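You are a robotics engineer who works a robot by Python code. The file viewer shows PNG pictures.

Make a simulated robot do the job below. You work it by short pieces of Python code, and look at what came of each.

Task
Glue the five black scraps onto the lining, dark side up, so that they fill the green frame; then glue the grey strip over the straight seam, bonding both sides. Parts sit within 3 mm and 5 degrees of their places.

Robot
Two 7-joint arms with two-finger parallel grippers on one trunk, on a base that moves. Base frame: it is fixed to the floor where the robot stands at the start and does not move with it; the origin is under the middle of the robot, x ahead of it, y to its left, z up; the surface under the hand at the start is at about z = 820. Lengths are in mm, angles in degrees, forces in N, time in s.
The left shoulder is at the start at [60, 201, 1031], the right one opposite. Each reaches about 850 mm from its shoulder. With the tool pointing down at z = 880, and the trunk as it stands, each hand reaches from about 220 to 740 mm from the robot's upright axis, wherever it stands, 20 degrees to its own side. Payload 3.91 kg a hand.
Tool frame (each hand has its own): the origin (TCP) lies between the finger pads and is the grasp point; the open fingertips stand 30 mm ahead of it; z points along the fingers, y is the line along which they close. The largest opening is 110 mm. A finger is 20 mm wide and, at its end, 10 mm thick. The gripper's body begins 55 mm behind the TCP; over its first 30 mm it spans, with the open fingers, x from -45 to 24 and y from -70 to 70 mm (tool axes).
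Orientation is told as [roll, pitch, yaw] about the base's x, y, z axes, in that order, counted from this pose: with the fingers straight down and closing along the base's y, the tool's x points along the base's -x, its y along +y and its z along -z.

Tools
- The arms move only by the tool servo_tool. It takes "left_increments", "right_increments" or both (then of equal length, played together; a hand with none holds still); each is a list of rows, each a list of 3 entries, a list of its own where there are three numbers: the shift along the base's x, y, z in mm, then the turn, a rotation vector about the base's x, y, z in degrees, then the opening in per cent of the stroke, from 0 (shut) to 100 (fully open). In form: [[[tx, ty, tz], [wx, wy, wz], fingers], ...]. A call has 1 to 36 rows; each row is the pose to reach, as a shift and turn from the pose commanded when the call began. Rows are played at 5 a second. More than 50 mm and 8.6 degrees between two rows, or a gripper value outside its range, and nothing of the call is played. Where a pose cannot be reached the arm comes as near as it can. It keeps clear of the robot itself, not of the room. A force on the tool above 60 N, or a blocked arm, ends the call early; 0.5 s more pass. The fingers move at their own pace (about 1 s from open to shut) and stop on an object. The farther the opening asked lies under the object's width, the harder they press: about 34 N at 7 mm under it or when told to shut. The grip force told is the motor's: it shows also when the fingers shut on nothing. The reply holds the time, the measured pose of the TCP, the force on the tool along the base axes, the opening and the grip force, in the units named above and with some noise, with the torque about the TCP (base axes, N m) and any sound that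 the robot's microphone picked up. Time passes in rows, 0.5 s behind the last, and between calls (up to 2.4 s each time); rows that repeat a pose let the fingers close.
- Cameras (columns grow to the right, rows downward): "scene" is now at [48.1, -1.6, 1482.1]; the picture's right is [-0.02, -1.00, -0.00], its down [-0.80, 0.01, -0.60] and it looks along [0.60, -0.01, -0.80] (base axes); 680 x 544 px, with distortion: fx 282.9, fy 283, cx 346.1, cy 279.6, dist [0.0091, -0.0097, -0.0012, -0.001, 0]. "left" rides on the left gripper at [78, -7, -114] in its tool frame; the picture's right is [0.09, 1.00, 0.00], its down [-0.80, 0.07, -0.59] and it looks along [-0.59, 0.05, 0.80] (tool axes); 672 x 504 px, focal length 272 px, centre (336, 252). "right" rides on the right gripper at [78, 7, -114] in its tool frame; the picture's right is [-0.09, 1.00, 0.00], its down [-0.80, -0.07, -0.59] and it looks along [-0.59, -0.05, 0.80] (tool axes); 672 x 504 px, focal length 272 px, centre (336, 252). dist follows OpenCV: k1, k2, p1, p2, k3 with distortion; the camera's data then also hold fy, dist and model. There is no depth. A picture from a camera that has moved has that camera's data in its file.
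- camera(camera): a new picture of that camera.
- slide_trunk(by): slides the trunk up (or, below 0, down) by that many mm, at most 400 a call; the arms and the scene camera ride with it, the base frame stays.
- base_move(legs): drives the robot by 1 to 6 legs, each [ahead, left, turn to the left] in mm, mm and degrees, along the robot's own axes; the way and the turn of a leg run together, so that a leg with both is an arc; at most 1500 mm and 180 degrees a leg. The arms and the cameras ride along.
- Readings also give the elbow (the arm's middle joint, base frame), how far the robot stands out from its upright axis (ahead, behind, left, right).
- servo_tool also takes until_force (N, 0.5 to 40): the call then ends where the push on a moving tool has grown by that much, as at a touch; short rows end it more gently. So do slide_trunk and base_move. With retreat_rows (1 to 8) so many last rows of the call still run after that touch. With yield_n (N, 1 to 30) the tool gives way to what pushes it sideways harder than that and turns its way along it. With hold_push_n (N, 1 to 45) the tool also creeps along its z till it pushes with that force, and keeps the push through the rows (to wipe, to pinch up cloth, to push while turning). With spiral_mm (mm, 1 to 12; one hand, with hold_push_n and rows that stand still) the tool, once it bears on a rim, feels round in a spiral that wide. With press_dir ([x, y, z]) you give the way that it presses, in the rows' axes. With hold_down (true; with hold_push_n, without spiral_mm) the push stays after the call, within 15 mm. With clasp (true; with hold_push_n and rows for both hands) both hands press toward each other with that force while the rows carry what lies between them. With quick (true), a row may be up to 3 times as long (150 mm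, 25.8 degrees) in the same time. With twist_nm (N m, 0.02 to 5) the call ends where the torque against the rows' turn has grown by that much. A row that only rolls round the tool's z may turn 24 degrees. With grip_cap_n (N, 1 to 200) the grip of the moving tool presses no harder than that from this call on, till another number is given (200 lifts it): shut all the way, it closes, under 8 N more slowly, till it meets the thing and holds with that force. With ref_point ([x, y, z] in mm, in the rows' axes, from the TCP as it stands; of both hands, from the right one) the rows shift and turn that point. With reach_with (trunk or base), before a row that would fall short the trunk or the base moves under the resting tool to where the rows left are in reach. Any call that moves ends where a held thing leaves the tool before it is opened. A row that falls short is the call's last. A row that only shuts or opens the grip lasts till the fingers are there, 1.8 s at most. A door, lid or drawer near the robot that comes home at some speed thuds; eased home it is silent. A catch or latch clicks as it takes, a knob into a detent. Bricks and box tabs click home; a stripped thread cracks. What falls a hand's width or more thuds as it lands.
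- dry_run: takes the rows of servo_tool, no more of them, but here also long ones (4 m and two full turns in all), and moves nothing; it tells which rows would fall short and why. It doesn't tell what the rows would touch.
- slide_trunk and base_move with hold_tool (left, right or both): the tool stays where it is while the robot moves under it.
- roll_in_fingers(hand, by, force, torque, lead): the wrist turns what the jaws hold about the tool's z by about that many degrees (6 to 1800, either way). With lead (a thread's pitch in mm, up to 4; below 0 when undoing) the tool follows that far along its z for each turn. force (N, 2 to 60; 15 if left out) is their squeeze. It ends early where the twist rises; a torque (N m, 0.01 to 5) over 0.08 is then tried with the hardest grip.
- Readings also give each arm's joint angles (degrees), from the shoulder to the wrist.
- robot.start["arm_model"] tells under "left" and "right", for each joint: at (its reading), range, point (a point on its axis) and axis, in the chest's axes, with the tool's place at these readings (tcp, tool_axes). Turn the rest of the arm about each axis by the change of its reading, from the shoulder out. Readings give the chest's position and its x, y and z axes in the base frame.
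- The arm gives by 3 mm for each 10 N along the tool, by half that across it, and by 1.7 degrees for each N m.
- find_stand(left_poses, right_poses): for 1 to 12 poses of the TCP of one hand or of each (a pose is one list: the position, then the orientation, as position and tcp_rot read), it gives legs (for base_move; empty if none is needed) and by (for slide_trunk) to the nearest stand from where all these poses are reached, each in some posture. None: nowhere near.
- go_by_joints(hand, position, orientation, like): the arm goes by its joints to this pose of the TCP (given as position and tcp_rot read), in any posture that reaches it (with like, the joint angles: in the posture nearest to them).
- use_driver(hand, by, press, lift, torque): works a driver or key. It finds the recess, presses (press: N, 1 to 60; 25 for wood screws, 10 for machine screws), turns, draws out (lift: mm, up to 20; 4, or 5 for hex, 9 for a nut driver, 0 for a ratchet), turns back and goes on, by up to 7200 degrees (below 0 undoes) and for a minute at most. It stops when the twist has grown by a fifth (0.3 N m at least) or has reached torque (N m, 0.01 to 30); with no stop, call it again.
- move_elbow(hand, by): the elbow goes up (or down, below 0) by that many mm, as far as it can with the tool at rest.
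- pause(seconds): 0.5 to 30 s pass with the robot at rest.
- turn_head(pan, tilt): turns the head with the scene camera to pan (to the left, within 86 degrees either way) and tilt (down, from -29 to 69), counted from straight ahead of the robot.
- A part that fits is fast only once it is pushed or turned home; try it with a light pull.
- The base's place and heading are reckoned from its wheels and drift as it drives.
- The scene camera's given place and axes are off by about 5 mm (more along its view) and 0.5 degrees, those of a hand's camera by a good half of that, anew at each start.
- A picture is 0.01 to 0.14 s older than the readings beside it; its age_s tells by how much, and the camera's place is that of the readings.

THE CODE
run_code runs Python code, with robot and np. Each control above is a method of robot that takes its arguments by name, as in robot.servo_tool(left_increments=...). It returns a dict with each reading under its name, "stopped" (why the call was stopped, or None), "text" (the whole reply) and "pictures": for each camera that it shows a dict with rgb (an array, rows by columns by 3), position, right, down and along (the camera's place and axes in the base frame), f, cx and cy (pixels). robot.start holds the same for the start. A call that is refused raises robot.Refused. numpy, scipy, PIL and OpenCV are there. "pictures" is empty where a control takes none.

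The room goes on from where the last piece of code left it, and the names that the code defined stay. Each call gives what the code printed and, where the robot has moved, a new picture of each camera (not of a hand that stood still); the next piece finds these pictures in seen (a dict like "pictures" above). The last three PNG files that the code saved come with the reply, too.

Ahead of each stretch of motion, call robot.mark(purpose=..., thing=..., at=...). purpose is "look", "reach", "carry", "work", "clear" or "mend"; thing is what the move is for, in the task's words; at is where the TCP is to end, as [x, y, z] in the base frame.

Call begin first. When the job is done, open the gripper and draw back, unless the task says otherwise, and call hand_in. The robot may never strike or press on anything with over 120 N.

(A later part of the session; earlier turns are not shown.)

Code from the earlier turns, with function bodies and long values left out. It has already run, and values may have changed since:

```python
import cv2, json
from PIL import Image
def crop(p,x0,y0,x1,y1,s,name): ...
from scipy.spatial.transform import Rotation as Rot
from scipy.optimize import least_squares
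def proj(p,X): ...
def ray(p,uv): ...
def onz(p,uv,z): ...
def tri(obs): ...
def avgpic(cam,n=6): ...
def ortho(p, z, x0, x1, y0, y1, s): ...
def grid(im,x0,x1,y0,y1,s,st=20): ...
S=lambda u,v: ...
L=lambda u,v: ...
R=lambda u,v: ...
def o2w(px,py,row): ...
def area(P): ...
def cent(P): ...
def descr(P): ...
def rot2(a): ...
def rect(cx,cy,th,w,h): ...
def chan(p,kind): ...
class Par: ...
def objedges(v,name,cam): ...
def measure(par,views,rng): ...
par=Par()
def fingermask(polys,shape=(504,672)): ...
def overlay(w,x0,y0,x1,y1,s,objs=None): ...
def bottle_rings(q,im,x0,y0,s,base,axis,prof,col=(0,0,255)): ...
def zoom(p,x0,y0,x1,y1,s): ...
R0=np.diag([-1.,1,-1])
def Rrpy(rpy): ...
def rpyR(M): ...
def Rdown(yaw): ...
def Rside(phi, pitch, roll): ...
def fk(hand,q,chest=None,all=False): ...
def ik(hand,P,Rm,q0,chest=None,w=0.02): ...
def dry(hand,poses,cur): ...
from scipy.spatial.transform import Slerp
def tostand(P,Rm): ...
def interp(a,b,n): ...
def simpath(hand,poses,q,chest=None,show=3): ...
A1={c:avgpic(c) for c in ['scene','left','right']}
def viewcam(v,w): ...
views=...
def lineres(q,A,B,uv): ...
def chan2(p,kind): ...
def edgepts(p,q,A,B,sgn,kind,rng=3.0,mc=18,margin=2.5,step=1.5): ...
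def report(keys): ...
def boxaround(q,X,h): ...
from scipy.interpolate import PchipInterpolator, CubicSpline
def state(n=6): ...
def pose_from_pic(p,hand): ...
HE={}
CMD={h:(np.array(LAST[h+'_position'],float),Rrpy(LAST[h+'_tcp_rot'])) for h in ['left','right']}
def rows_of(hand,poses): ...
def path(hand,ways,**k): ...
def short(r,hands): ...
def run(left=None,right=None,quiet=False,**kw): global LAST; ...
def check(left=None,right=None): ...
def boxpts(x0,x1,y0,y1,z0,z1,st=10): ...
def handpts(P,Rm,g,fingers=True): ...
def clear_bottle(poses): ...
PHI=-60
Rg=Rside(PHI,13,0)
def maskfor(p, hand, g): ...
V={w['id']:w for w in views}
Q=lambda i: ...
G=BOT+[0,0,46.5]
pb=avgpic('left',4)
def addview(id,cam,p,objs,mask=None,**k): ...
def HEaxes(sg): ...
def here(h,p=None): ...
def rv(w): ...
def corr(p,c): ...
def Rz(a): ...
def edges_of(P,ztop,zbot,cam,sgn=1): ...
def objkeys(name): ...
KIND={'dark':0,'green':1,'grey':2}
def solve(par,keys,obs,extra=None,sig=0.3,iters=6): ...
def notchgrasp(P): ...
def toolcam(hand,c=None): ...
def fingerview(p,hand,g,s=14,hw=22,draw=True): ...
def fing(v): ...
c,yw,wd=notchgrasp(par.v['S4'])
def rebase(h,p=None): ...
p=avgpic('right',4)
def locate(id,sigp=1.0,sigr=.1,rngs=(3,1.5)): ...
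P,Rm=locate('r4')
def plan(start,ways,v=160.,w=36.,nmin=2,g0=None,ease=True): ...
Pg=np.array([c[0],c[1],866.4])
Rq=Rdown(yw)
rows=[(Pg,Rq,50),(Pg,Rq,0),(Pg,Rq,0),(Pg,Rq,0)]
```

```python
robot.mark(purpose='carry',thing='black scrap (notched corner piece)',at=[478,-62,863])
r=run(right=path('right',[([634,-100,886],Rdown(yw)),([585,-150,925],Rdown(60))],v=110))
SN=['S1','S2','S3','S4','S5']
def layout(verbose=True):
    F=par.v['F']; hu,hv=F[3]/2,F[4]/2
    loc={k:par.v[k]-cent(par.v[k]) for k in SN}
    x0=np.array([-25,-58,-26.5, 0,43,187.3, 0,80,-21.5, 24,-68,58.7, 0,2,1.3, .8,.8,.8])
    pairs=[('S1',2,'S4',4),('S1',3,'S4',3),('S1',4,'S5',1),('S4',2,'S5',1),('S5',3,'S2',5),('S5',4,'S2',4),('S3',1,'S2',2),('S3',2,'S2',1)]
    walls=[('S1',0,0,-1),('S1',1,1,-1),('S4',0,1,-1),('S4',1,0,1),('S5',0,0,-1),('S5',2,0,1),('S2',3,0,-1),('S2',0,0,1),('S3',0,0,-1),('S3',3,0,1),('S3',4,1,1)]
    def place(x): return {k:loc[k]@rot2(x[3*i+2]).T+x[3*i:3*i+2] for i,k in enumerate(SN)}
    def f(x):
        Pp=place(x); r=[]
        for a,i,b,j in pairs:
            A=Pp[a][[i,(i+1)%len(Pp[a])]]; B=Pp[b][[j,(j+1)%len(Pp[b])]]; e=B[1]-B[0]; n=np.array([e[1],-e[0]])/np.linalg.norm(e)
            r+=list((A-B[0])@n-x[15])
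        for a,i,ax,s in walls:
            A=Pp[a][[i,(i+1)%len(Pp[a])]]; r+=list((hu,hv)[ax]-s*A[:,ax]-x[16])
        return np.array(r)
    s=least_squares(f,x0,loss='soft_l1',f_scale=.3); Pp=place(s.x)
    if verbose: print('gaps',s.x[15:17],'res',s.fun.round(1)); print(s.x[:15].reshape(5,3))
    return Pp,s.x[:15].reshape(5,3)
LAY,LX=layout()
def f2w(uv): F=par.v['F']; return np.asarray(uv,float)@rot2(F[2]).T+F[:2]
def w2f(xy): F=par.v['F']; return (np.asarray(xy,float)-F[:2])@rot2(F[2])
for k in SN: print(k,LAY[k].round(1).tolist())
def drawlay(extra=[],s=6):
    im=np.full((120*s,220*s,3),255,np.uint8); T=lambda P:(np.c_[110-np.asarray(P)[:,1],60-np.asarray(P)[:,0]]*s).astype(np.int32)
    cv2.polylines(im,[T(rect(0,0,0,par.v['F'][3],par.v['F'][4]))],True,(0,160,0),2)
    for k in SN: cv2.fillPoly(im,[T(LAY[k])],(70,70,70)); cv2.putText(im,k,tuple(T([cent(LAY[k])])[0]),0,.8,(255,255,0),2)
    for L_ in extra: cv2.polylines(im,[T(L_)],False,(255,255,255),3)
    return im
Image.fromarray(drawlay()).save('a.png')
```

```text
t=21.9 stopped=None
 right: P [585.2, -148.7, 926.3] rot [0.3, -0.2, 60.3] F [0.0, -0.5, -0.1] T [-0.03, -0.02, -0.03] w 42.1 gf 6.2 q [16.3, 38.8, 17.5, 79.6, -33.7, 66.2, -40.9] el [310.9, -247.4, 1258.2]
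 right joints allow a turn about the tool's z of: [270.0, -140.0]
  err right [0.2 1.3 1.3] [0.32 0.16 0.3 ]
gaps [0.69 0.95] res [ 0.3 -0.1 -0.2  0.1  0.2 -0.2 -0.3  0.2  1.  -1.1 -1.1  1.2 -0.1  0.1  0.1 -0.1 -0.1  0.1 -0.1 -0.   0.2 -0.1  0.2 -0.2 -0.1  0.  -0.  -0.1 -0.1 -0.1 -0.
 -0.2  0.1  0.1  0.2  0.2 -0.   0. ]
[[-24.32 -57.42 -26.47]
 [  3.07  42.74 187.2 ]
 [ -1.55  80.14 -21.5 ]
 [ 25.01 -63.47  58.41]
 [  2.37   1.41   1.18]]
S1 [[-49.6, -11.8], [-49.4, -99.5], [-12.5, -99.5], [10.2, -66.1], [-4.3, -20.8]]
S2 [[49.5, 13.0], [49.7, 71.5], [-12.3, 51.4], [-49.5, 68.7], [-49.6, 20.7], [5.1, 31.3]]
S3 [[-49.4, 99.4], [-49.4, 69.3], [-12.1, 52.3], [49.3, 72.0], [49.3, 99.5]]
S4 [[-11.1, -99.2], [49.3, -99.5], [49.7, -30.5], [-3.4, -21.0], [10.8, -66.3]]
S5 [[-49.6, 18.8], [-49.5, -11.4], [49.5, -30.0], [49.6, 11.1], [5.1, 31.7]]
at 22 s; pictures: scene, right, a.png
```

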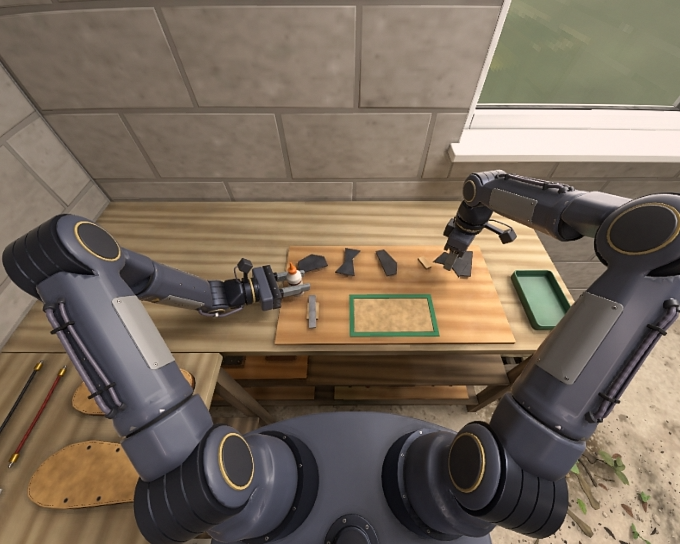

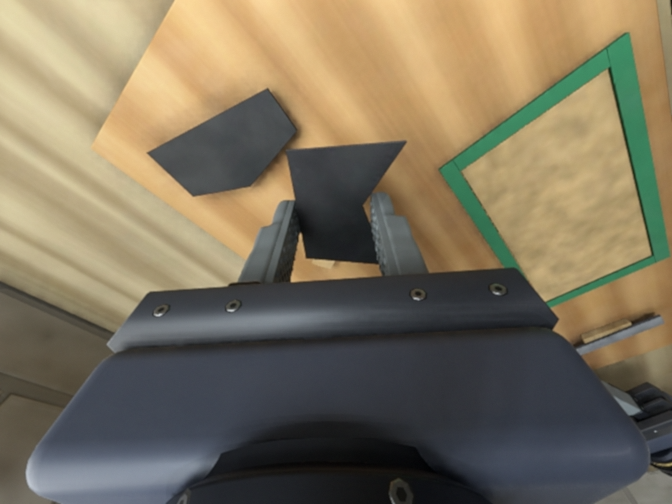

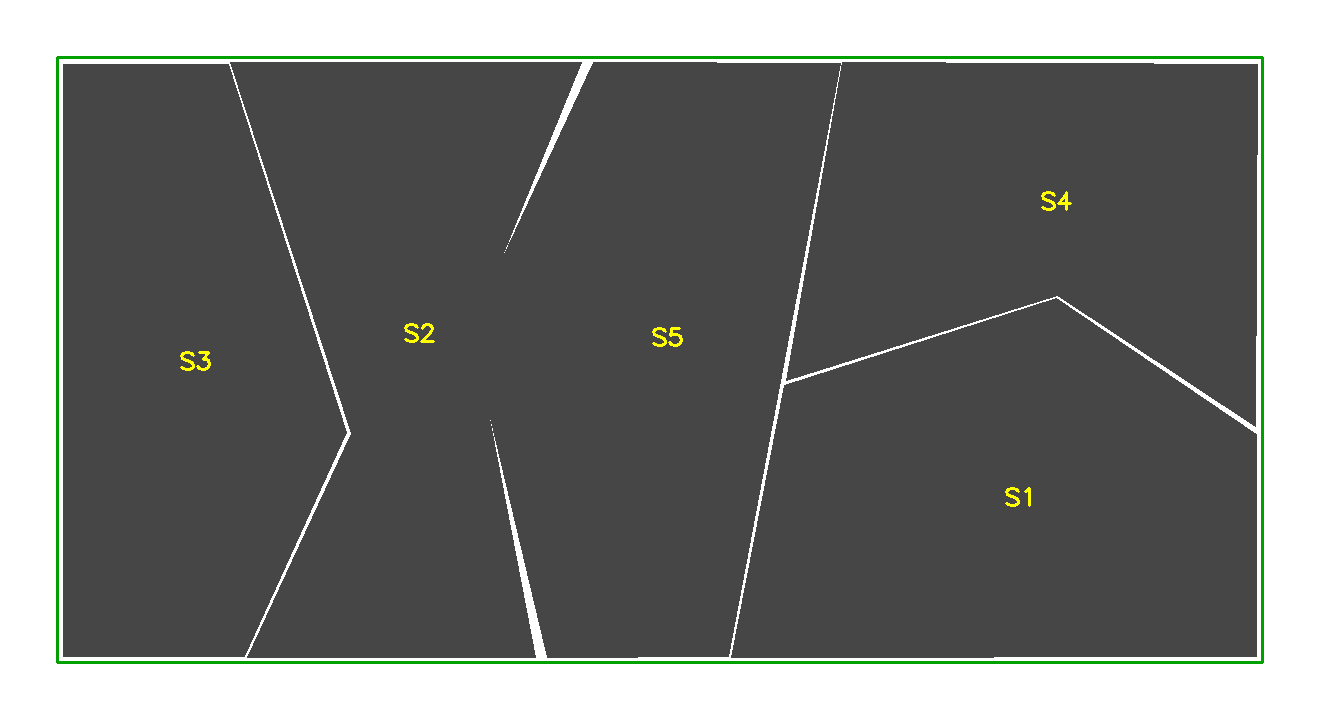

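```python
p5=avgpic('right',4); here('right',p5)
def inhand(p,name,g,x0,hand='right',skip=(),free_tilt=True,kind='dark',show='a.png',poly=None,th=None,mask=None):
    # pose of the held part in the tool's frame, given in a z-up frame (x=-tool x, y=tool y, z=-tool z); top face at x[3]
    tc=toolcam(hand); q=dict(p); q.update(position=R0@tc['position'],right=R0@tc['right'],down=R0@tc['down'],along=R0@tc['along'])
    loc=poly if poly is not None else par.v[name]-cent(par.v[name]); th=th or par.v['zS'][1]; m=maskfor(p,hand,g) if mask is None else mask; bias=par.v['b_'+hand][KIND[kind]]
    def edges(x):
        M=rv([x[4],x[5],0])@Rz(x[2]); t=np.array([x[0],x[1],x[3]]); cam=M.T@(q['position']-t)
        return edges_of(loc,0,-th,cam)@M.T+t
    x=np.array(list(x0)+[0,0],float); xp=x.copy()
    for rng in (5,2.5,1.5):
        ob=[]
        for i,(A,B) in enumerate(edges(x)):
            if i in skip: continue
            uv=edgepts(p,q,A,B,1,kind,rng)
            if len(uv): uv=uv[m[uv[:,1].round().astype(int),uv[:,0].round().astype(int)]==0]
            if len(uv)>2: ob.append((i,uv))
        def f(x):
            E=edges(x); return np.concatenate([(lineres(q,*E[i],uv)-bias)/.25*np.sqrt(min(1,6/len(uv))) for i,uv in ob]+[(x[4:]-0)/(1.5 if free_tilt else .02),[(x[3]-xp[3])/1.5]])
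        s=least_squares(f,x,loss='cauchy',f_scale=.7); x=s.x
    E=edges(x); print('in hand',name,x,'sd',np.sqrt(np.diag(np.linalg.inv(s.jac.T@s.jac))),{i:(len(uv),round(float(np.median(lineres(q,*E[i],uv)-bias)),2)) for i,uv in ob})
    if show:
        b=(200,60,480,290); im=zoom(p,*b,4)
        for A,B in E: cv2.line(im,*[tuple(((proj(q,X)+.5-b[:2])*4*16).astype(int)) for X in (A,B)],(255,0,0),1,cv2.LINE_AA,4)
        Image.fromarray(im).save(show)
    allpts=proj(q,E.reshape(-1,3)); hm=np.zeros((504,672),np.uint8); cv2.fillConvexPoly(hm,cv2.convexHull(allpts.astype(np.int32)),1)
    return x,np.maximum(m,cv2.dilate(hm,np.ones((9,9),np.uint8)))
def guess(name,c,yw,ztcp):
    d=(cent(par.v[name])-c)@rot2(yw); return [d[0],d[1],-yw,par.v['zS'][0]-ztcp]
g0=guess('S4',c,yw,866.5); print(g0)
IH,hm=inhand(p5,'S4',42.1,g0)
addview('r5','right',p5,['Fo','Fi','S5'],hm); locate('r5')
for w in views:
    if w['cam']!='scene': par.pri['d_'+w['id']]=(np.zeros(6),np.array([.5]*3+[.08]*3))
V['r3']['skip']=[('S5',4)]; V['r4']['skip']=[('S5',4)]; V['l0']['skip']=[('S5',4),('S5',0)]; V['l1']['skip']=[('S5',4)]
keys=list(par.v)
for rng in (2,1.5):
    obs=measure(par,views,rng); print(solve(par,keys,obs,fing))
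report(keys); LAY,LX=layout()
Image.fromarray(overlay(V['r5'],120,20,672,320,2.5)).save('b.png')
# nozzle tip in the left tool frame
tl=toolcam('left'); Pl,Rl=pose_from_pic(pb,'left'); nz0=Rl.T@(np.array([490,263,954.5])-Pl); print(nz0,proj(tl,nz0))
Image.fromarray(zoom(pb,340,50,400,110,10)).save('c.png')
```

```text
right at [ 585.98 -149.66  924.12] [ 0.29 -0.26 60.2 ] minus cmd [ 0.98  0.34 -0.88] [0.37 0.12 0.2 ]
[np.float64(-0.5852848944670099), np.float64(2.990606085145355), np.float64(-31.31236424986423), np.float64(-26.928802046772034)]
in hand S4 [ -1.07   3.05 -31.92 -27.58   1.11   0.15] sd [0.11 0.08 0.14 0.23 0.54 0.2 ] {0: (58, 0.0), 1: (32, -0.03), 2: (44, 0.02), 4: (38, -0.08)}
r5 (0.125, 578) d [-0.1   0.25 -1.34 -0.04 -0.06  0.04] TCP by picture [ 585.86 -150.22  925.39] [ 0.27 -0.29 60.13] tips [ 585.82 -150.02  895.39]
(0.114, 8753)
(0.115, 8752)
c_scene [-7.72 -4.95 -0.11 -0.09 -0.14 -0.09] [1.23 1.41 1.05 0.11 0.09 0.07]
c_left [-4.25  0.52 -1.1   0.06  0.26  0.2 ] [0.42 0.41 0.65 0.05 0.05 0.06]
c_right [ 1.61  1.43  1.27 -0.18 -0.14  0.17] [0.19 0.2  0.51 0.05 0.05 0.05]
S1 area 4177 c [587.7 240.4] len [87.6 36.8 40.3 47.4 46.2] ang [ 78.5  90.1 124.2 128.  119.2] dir [ -63.4   26.5   82.3  134.2 -164.9]
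S2 area 3603 c [603.9 132.8] len [58.5 65.3 40.9 47.9 55.7 47.9] ang [ 67.5  71.7 223.4  64.7  78.9 213.8] dir [ -97.3   11.   -32.4   82.9 -176.1  150.2]
S3 area 3707 c [614.9  18.2] len [30.  40.6 64.7 27.3 98.5] ang [ 90.1 114.6 137.6 107.7  90.1] dir [ -68.6   -3.2   39.2  111.5 -158.5]
S4 area 3450 c [632.6 -97.2] len [60.4 68.9 53.7 47.3 39.6] ang [ 56.6  90.   99.9  62.4 231.1] dir [ -58.6   31.4  111.4 -131.   177.9]
S5 area 4366 c [ 639.5 -209. ] len [ 31.4 100.5  41.   47.4  56.9] ang [101.1 100.5  79.6 114.4 144.3] dir [ -91.3  -11.8   88.6  154.2 -170.1]
F [443.75   0.25   6.48 100.94 200.87  12.49] [0.34 0.23 0.05 0.14 0.22 0.08]
zF [832.] [0.42]
tF [2.43 1.57] [0.16 0.13]
zS [839.53   2.96] [0.43 0.13]
T [427.14 209.82  10.54  98.12  18.24] [0.4  0.31 0.14 0.55 0.6 ]
zT [840.2    2.14] [0.46 0.31]
odo [-0.    1.6  -0.08] [0.49 0.66 0.06]
b_scene [0.22 0.01 0.11] [0.03 0.04 0.12]
b_left [ 0.17 -0.14 -0.  ] [0.04 0.04 0.24]
b_right [-0.05 -0.28  0.03] [0.04 0.05 0.21]
fw [9.46 0.16 0.23] [0.12 0.27 0.3 ]
gaps [0.87 1.06] res [ 0.2 -0.2 -0.2  0.1  0.2 -0.5 -0.1  0.2  0.6 -0.8 -0.1  0.1 -0.2  0.2  0.2 -0.1 -0.2  0.1 -0.1 -0.   0.2 -0.   0.1 -0.1 -0.1 -0.  -0.  -0.1 -0.  -0.1  0.1
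 -0.2  0.2  0.1  0.1  0.2 -0.   0. ]
[[-24.34 -57.42 -26.44]
 [  3.11  42.78 187.06]
 [ -1.58  80.16 -21.46]
 [ 25.03 -63.49  58.46]
 [  2.19   1.44   1.33]]
[ 76.48  -0.72 -17.31] [368.74  61.28]
at 22 s; pictures: a.png, b.png, c.png
```

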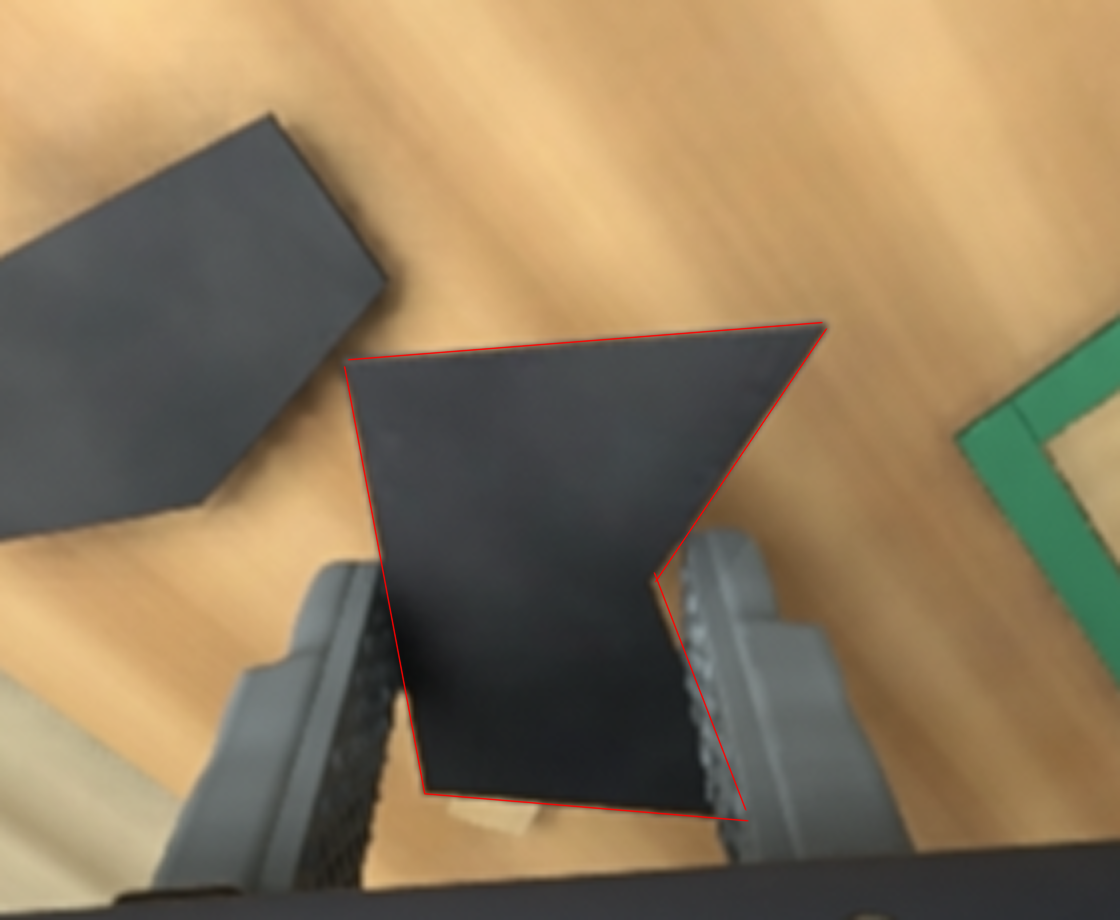

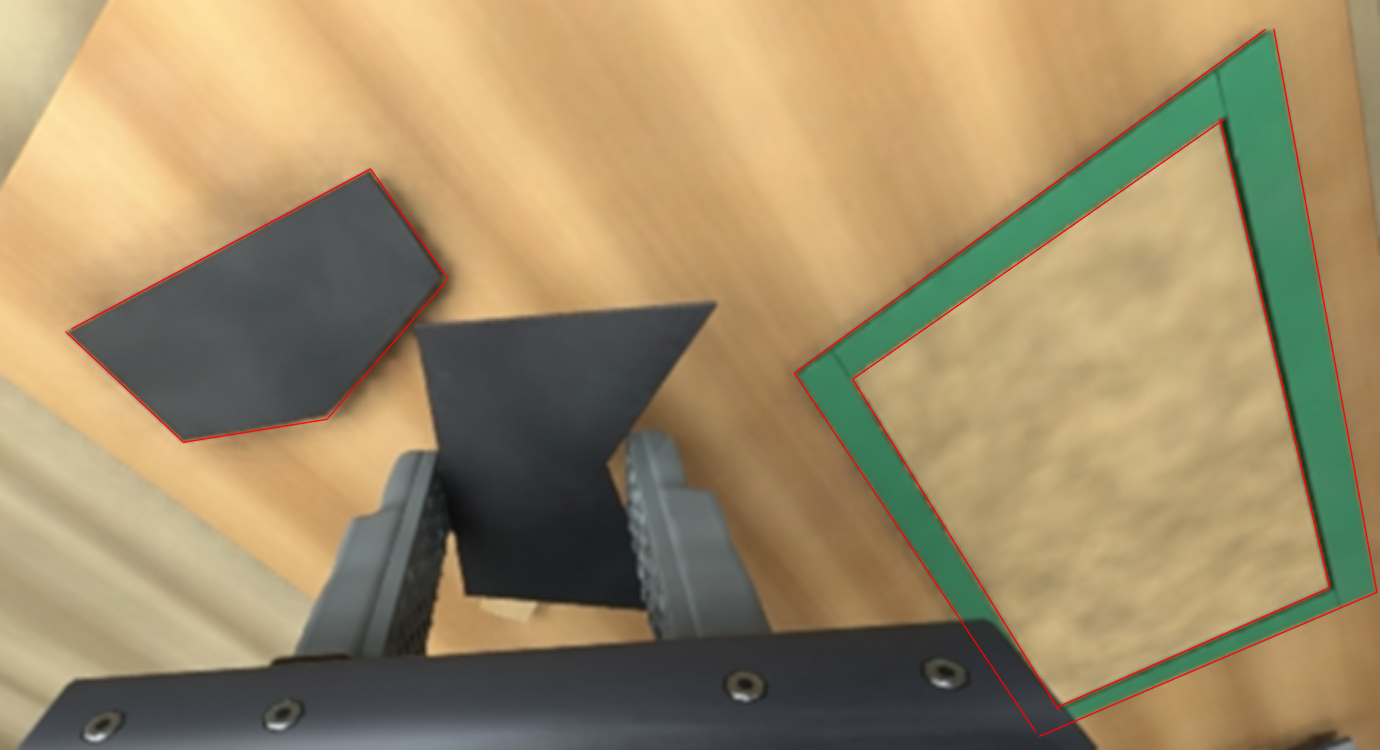

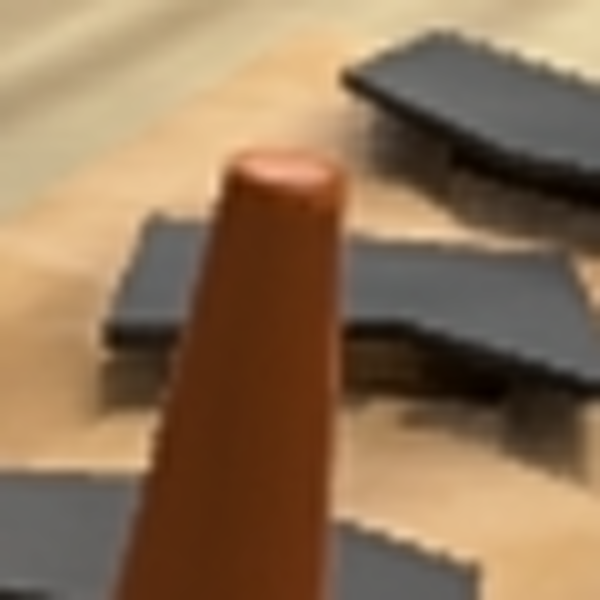

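```python
nz=onz(dict(tl,position=tl['position']),(368.1,66.3),-17.3); print(nz)
ZL=par.v['zF'][0]-par.v['tF'][1]; print(ZL)
Rd=Rside(PHI,22,160); nax=Rg.T@np.array([0,0,1.]); print('nozzle dir',Rd@nax,np.degrees(np.arccos(-(Rd@nax)[2])))
def tipat(uv,h,Rm=None): Rm=Rd if Rm is None else Rm; return np.r_[f2w(uv),ZL+h]-Rm@nz,Rm
ways=[(G+[0,0,45],Rg),([490,150,955],Rside(PHI,16,45)),tipat((15,-45),120,Rside(PHI,19,95)),tipat((30,-75),55,Rside(PHI,21,135)),tipat((37,-87),9)]
pl=path('left',ways,v=190,w=41)
check(left=pl); print([round(handpts(P_,R_,34)[:,2].min()) for P_,R_,g in pl]); print([ (P_+R_@nz).round().tolist() for P_,R_,g in pl][::3]); print([round((R_@nax)[2],2) for P_,R_,g in pl][::3])
from scipy.spatial import cKDTree
def handgap(lp,rp):
    return min(cKDTree(handpts(*b[:2],60)).query(np.vstack([handpts(*a[:2],34),a[0]+np.outer(np.linspace(-60,85,10),a[1]@nax)]))[0].min() for a in lp for b in rp)
print(handgap(pl,[CMD['right']]))
```

```text
[ 75.26  -0.72 -17.3 ]
830.4268311385265
nozzle dir [-0.56  0.31 -0.76] 40.12243376489196
left 23 rows; max step 32.6 7.9
every row is in reach
[869, 890, 890, 889, 888, 886, 883, 880, 879, 879, 880, 883, 887, 885, 881, 878, 875, 873, 872, 864, 851, 842, 838]
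[[491.0, 263.0, 977.0], [471.0, 223.0, 1017.0], [447.0, 137.0, 1014.0], [443.0, 50.0, 990.0], [461.0, -30.0, 959.0], [469.0, -60.0, 924.0], [482.0, -71.0, 884.0], [490.0, -81.0, 845.0]]
[np.float64(1.0), np.float64(0.95), np.float64(0.76), np.float64(0.46), np.float64(0.09), np.float64(-0.27), np.float64(-0.57), np.float64(-0.75)]
1.4866789544902157
at 22 s; pictures: scene
```

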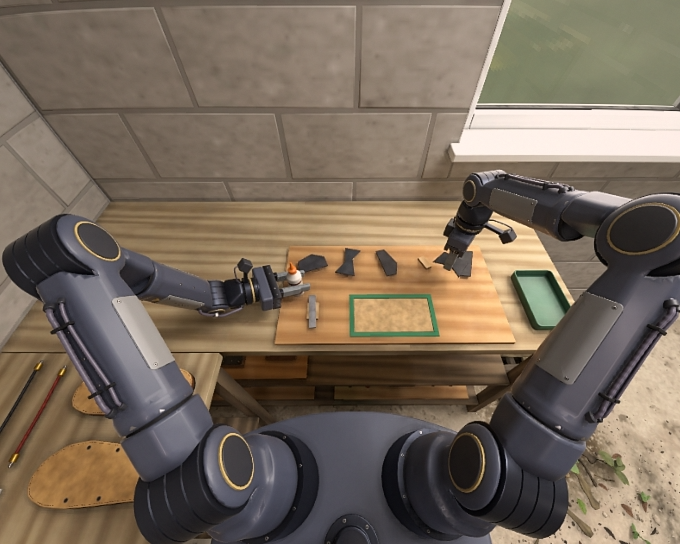

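```python
ps=avgpic('scene',4); qs=corr(ps,par.v['c_scene'])
def drawbox(im,q,b,s,X,col=(255,0,0)):
    uv=(proj(q,X)+.5-b[:2])*s
    cv2.polylines(im,[(cv2.convexHull(uv.astype(np.float32))*16).astype(np.int32)],True,col,1,cv2.LINE_AA,4)
def camhouse(h,a=(17,15,-32,2)):
    t,M=HE[h]; return boxpts(-a[0],a[0],-a[1],a[1],a[2],a[3],8)@M.T+t
ims=[]
for h,(P_,R_),b in [('right',(np.array([585.9,-150.2,925.4]),Rdown(60.1)),(430,185,530,285)),('left',(Pl,Rl),(200,240,300,340))]:
    im=zoom(ps,*b,7); drawbox(im,qs,b,7,camhouse(h)@R_.T+P_); drawbox(im,qs,b,7,boxpts(-45,24,-70,70,-85,-55)@R_.T+P_,(0,255,0)); ims.append(im)
Image.fromarray(np.hstack(ims)).save('a.png')
im=zoom(A1['scene'],210,165,330,265,6); b=(210,165,330,265); q1=Q('s1'); P_,R_=pose_from_pic(A1['left'],'left'); drawbox(im,q1,b,6,camhouse('left')@R_.T+P_); drawbox(im,q1,b,6,boxpts(-45,24,-70,70,-85,-55)@R_.T+P_,(0,255,0)); Image.fromarray(im).save('b.png')
```

```text
at 22 s; pictures: a.png, b.png
```

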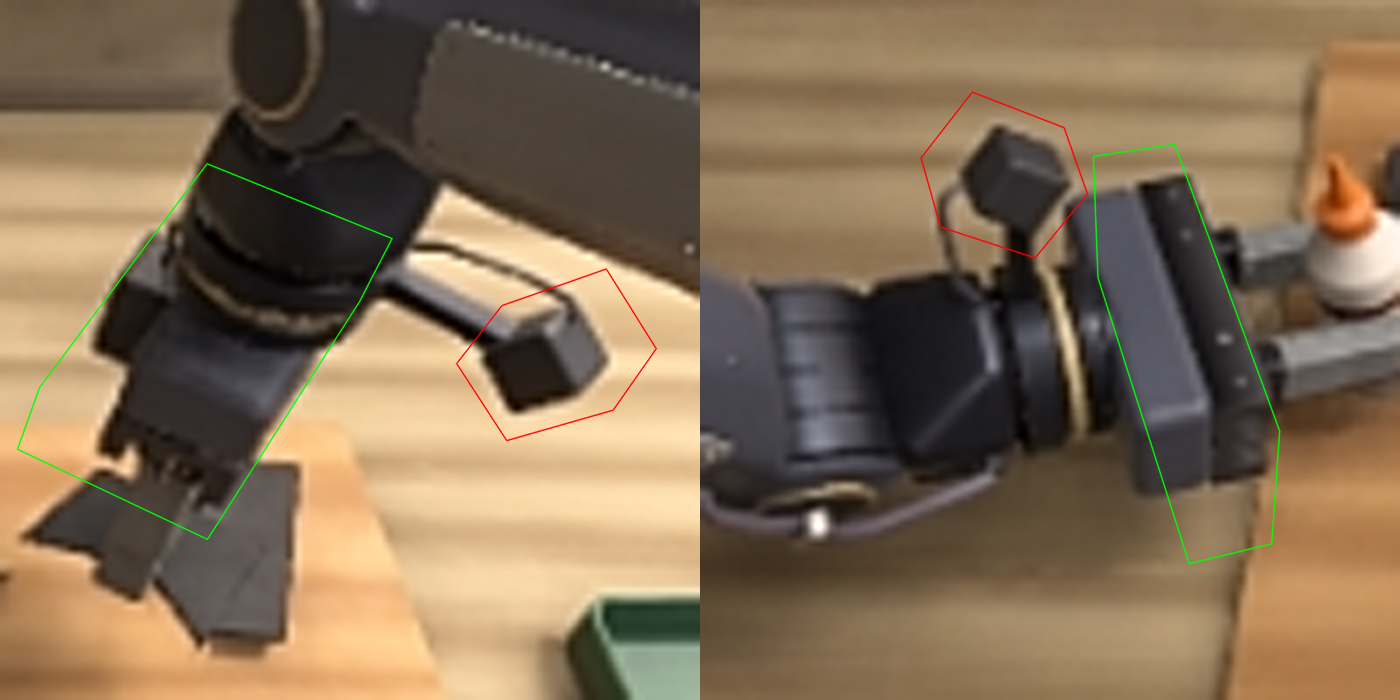

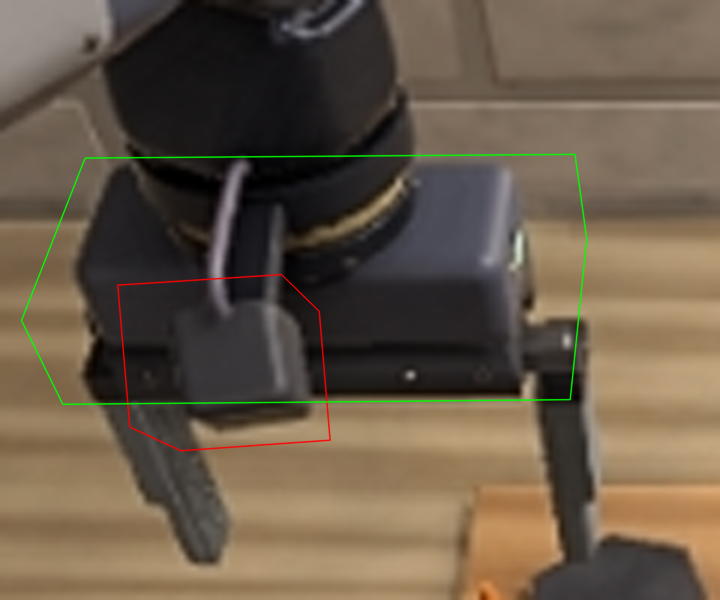

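```python
BODY=np.vstack([boxpts(-45,26,-72,72,-100,-55),camhouse('left',(13,13,-28,2)),camhouse('right',(13,13,-28,2)),boxpts(-42,42,-42,42,-260,-100,14)])
Rd=Rside(PHI,23,162); print('nozzle dir',Rd@nax,np.degrees(np.arccos(-(Rd@nax)[2])))
ways=[(G+[0,0,45],Rg),([490,150,950],Rside(PHI,16,45)),tipat((15,-45),110,Rside(PHI,19,95)),tipat((30,-75),50,Rside(PHI,21,135)),tipat((37,-87),9)]
pl=path('left',ways,v=190,w=41)
WAIT=(np.array([475,-240,905.]),Rdown(96.5))
print([round(handpts(P_,R_,34)[:,2].min()) for P_,R_,g in pl],handgap(pl,[WAIT]),handgap([tipat((10,-90),5)],[WAIT]))
pr_=path('right',[WAIT]); check(right=pr_)
r=run(right=pr_)
```

```text
nozzle dir [-0.55  0.34 -0.77] 40.08242199449306
[869, 890, 891, 890, 889, 888, 886, 885, 884, 884, 885, 887, 891, 887, 883, 881, 879, 879, 878, 872, 862, 855, 851] 63.3277411405428 56.214201941366916
right 7 rows; max step 25.4 6.5
every row is in reach
t=23.7 stopped=None
 right: P [475.9, -237.5, 905.2] rot [0.1, -0.4, 96.6] F [-0.1, 0.0, 0.8] T [-0.01, -0.01, 0.0] w 42.1 gf 7.1 q [36.7, 23.7, 22.8, 103.5, -35.2, 54.1, -84.7] el [226.4, -293.2, 1294.7]
 right joints allow a turn about the tool's z of: [330.0, -100.0]
  err right [0.9 2.5 0.2] [0.39 0.14 0.1 ]
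at 24 s; pictures: scene, right
```

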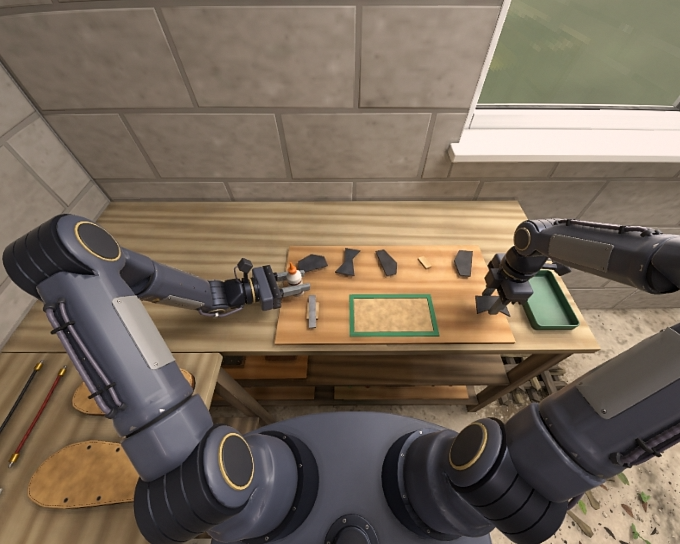

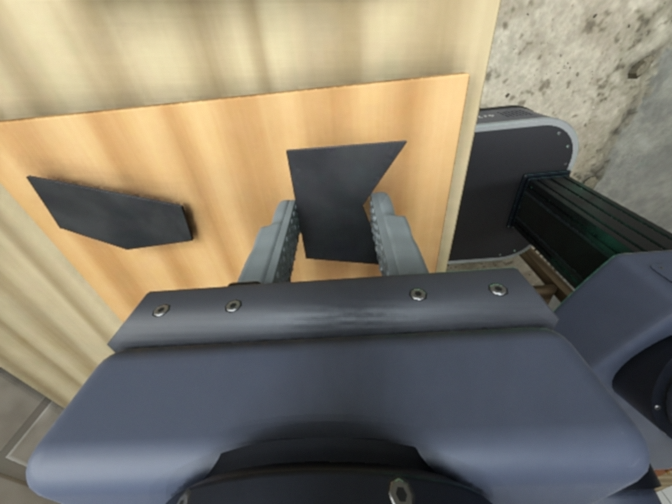

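```python
p6=avgpic('right',4); here('right',p6)
check(left=pl)
robot.mark(purpose='carry',thing='glue bottle',at=pl[-1][0].round().tolist())
r=run(left=pl,grip_cap_n=7)
```

```text
right at [ 474.92 -238.3   904.72] [ 0.06 -0.53 96.63] minus cmd [-0.08  1.7  -0.28] [0.52 0.12 0.13]
left 23 rows; max step 33.0 7.9
every row is in reach
t=28.8 stopped=None
 left: P [532.5, -108.2, 898.6] rot [-36.4, -61.2, -20.2] F [0.0, 0.4, -0.3] T [0.02, 0.02, 0.0] w 37.2 gf 9.1 q [-42.4, 65.2, -13.7, 92.5, 132.0, 37.6, -137.9] el [288.4, 158.9, 1236.8]
 left joints allow a turn about the tool's z of: [80.0, -360.0]
  err left [-0.5 -0.2  0.3] [-0.19 -0.04 -0.25]
at 29 s; pictures: scene, left
```

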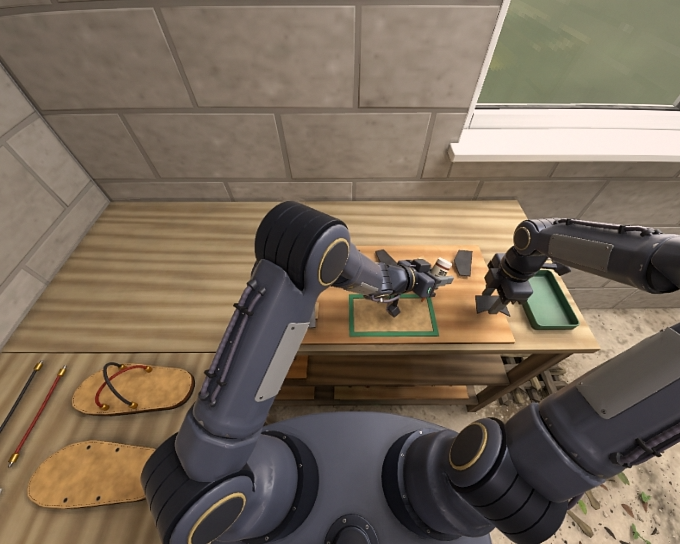

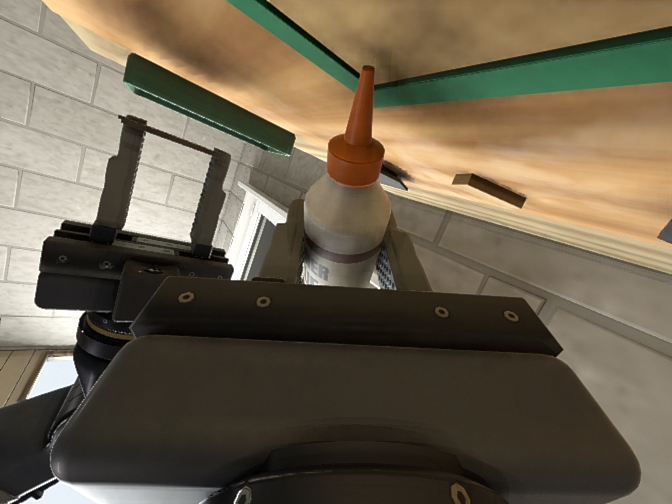

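```python
def stroke(pts,h=5.,v=25.,start=None):
    pts=np.array(pts,float); s=np.r_[0,np.cumsum(np.linalg.norm(np.diff(pts,axis=0),axis=1))]; n=max(1,int(round(s[-1]/v*5)))
    return [(*tipat((np.interp(t,s,pts[:,0]),np.interp(t,s,pts[:,1])),h),0) for t in np.linspace(0,s[-1],n+1)[1:]]
robot.mark(purpose='work',thing='glue on the lining',at=tipat((37,-55),5)[0].round().tolist())
r=run(left=stroke([(37,-87),(37,-62)],v=20),grip_cap_n=18)
pg=robot.camera(camera='left')['pictures']['left']
r=run(left=stroke([(37,-62),(37,-55)],v=20),grip_cap_n=7)
pg2=avgpic('left',3)
Image.fromarray(np.vstack([zoom(pg,240,0,520,120,4),zoom(pg2,240,0,520,120,4)])).save('a.png')
```

```text
t=30.9 stopped=None
 left: P [529.0, -83.0, 895.4] rot [-36.4, -61.0, -20.0] F [-0.1, 0.8, -0.8] T [-0.01, 0.0, 0.02] w 36.7 gf 16.2 q [-40.6, 63.7, -14.7, 95.8, 130.6, 40.3, -138.7] el [290.0, 171.7, 1239.0]
 left joints allow a turn about the tool's z of: [80.0, -360.0]
  err left [-1.1  0.1  1.1] [-0.12  0.15 -0.05]
t=31.8 stopped=None
 left: P [527.8, -76.0, 894.8] rot [-36.2, -60.9, -20.3] F [-1.5, 0.4, 0.7] T [0.04, 0.09, 0.02] w 37.1 gf 7.9 q [-40.1, 63.0, -15.0, 96.8, 129.8, 40.8, -138.6] el [292.0, 172.7, 1240.3]
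 left joints allow a turn about the tool's z of: [80.0, -360.0]
  err left [-1.6  0.2  0.5] [ 0.    0.21 -0.17]
at 32 s; pictures: scene, left, a.png
```

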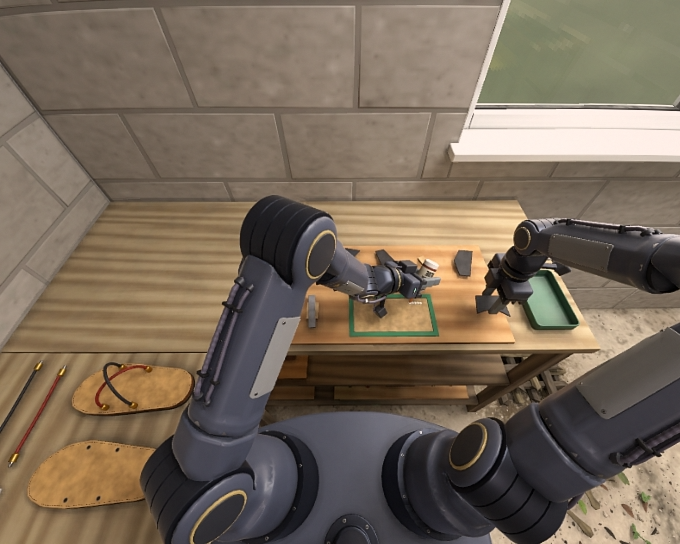

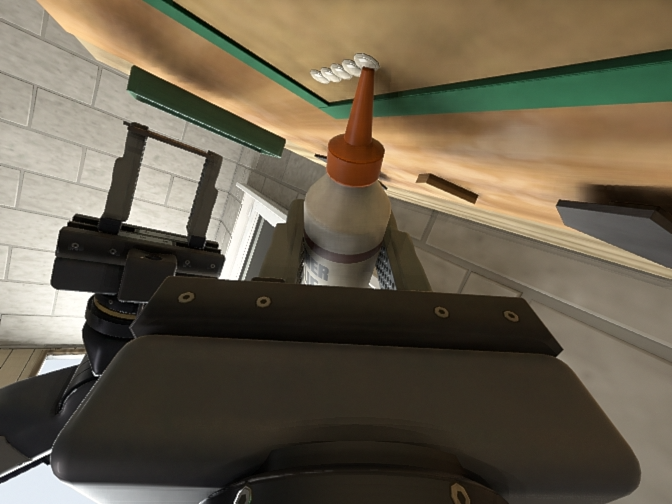

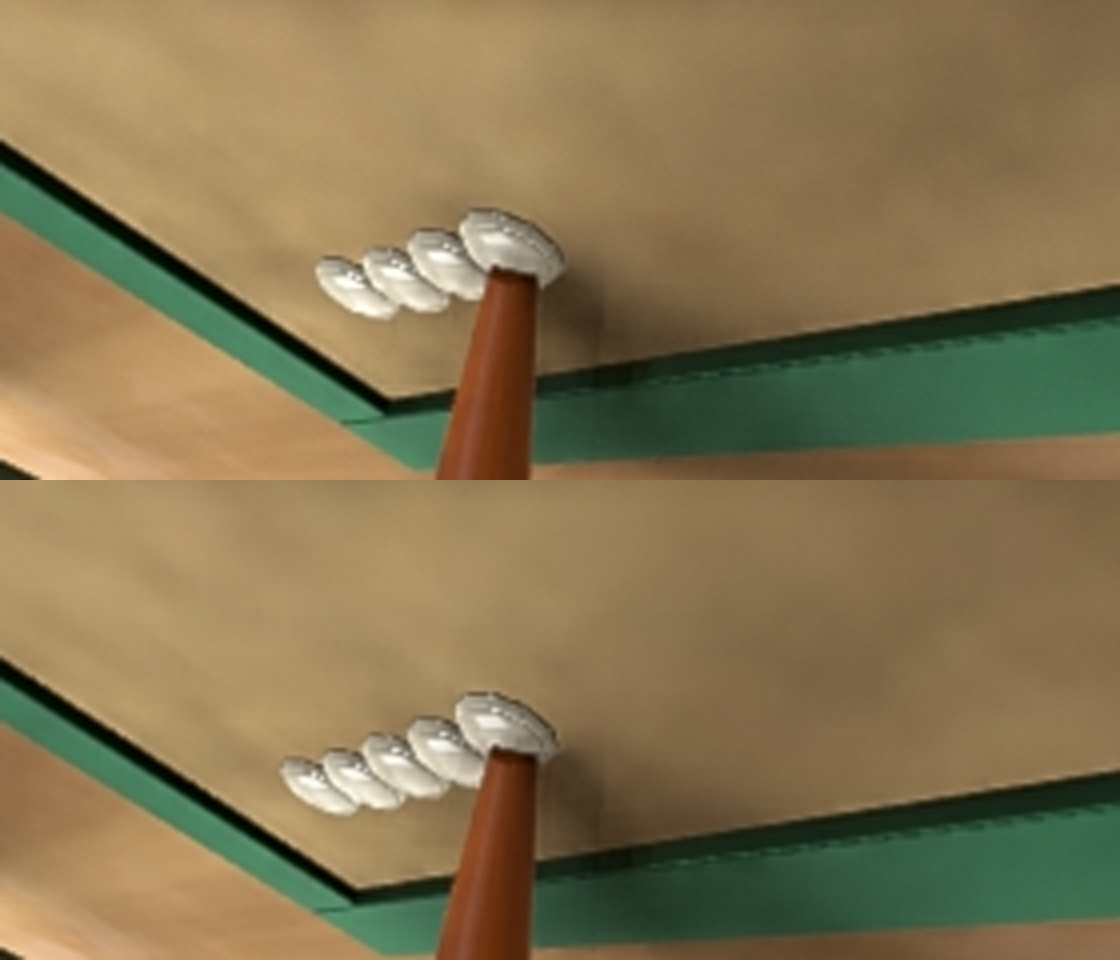

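```python
addview('l4','left',pg2,['Fi','Fo'],None); m=np.zeros((504,672),np.uint8); cv2.fillPoly(m,[np.array([(355,60),(382,60),(396,200),(396,280),(298,280),(300,190),(324,140)],np.int32)],1); m[200:]=1; V['l4']['mask']=m; LM=m
P_,R_=locate('l4',1.5,.2,(5,2)); print('tip',w2f((P_+R_@nz)[:2]),(P_+R_@nz)[2]-ZL, 'cmd',CMD['left'][0])
q=Q('l4')
for uv in [(318,787),(360,778),(400,765),(447,750),(507,726)]: print(w2f(onz(q,(240+uv[0]/4-.5,(uv[1]-480)/4-.5),ZL+1)[:2]))
def fortho(q,z,u0=-65,u1=65,v0=-115,v1=115,s=6):
    us=u1-(np.arange(int((u1-u0)*s))+.5)/s; vs=v1-(np.arange(int((v1-v0)*s))+.5)/s; Vv,U=np.meshgrid(vs,us); W=f2w(np.stack([U,Vv],-1))
    X=np.concatenate([W,np.full(U.shape+(1,),z)],-1); uv=proj(q,X).astype(np.float32); uv[(X-q['position'])@q['along']<5]=-10
    im=cv2.remap(q['rgb'],uv[...,0],uv[...,1],cv2.INTER_CUBIC)
    return im,lambda P:((np.c_[v1-np.asarray(P)[:,1],u1-np.asarray(P)[:,0]]*s-.5)*16).astype(np.int32)
def forthoL(q,z,lay=True,**k):
    im,T=fortho(q,z,**k)
    if lay:
        for n in SN: cv2.polylines(im,[T(LAY[n])],True,(255,0,0),1,cv2.LINE_AA,4)
    return im
Image.fromarray(forthoL(q,ZL+1)).save('a.png')
```

```text
l4 (0.067, 7) d [ 0.69 -1.08 -0.57  0.04 -0.01  0.06] TCP by picture [528.53 -75.79 892.97] [-36.22 -61.   -20.34] tips [542.22 -99.77 881.23]
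tip [ 36.22 -54.38] 3.6920671166009242 cmd [529.35 -76.19 894.35]
[ 37.1  -89.68]
[ 37.61 -81.97]
[ 37.58 -74.64]
[ 37.56 -67.04]
[ 37.1  -58.07]
at 32 s; pictures: a.png
```

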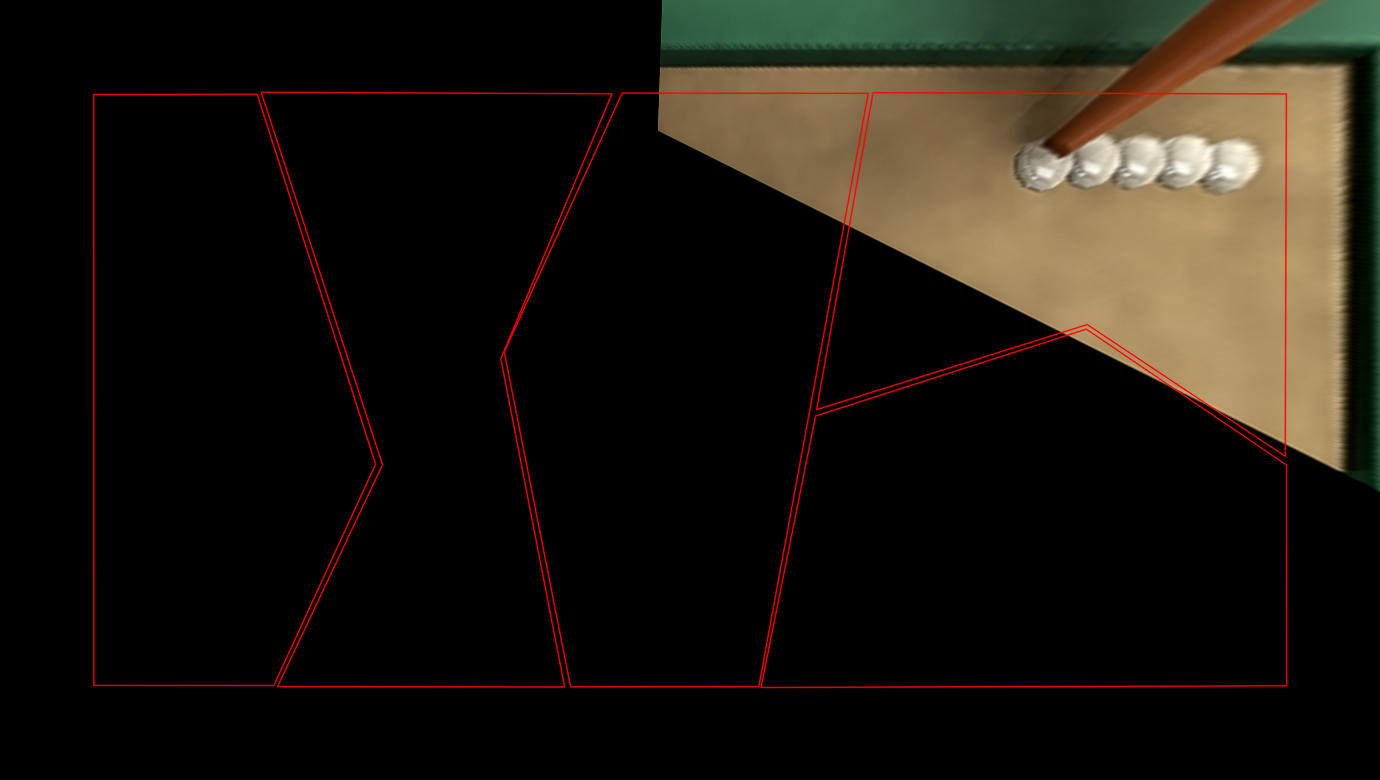

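```python
robot.mark(purpose='work',thing='glue on the lining',at=tipat((22,-89),5)[0].round().tolist())
r=run(left=stroke([(37,-55),(37,-42),(12,-36),(22,-66),(8,-88),(20,-88)],h=6,v=32),grip_cap_n=17)
pg=robot.camera(camera='left')['pictures']['left']
r=run(left=[(*tipat((24,-86),7),0),(*tipat((27,-78),10),0),(*tipat((28,-66),16),0),(*tipat((27,-54),24),0),(*tipat((26,-48),30),0)],grip_cap_n=6)
pg2=avgpic('left',3)
Image.fromarray(np.vstack([zoom(pg,240,0,520,120,4),zoom(pg2,240,0,520,120,4)])).save('a.png')
ps=avgpic('scene',4); Image.fromarray(forthoL(corr(ps,par.v['c_scene']),ZL+1)).save('b.png')
```

```text
t=35.5 stopped=None
 left: P [514.8, -112.1, 896.7] rot [-35.8, -61.3, -20.7] F [0.2, 1.1, -0.8] T [0.0, -0.03, 0.0] w 37.1 gf 16.0 q [-43.8, 64.6, -13.3, 95.6, 136.0, 38.4, -141.7] el [281.6, 154.6, 1243.0]
 left joints allow a turn about the tool's z of: [70.0, -360.0]
  err left [-1.4 -1.2  1.4] [ 0.04 -0.23 -0.22]
t=36.9 stopped=None
 left: P [516.5, -71.8, 919.6] rot [-35.7, -61.0, -20.7] F [-0.9, -0.5, -0.1] T [-0.06, 0.03, 0.02] w 37.3 gf 7.8 q [-40.7, 58.2, -14.3, 100.4, 129.1, 39.2, -138.6] el [277.3, 184.2, 1260.6]
 left joints allow a turn about the tool's z of: [80.0, -360.0]
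  err left [-1.1 -1.3  0.3] [ 0.2   0.03 -0.14]
at 37 s; pictures: scene, left, a.png, b.png
```

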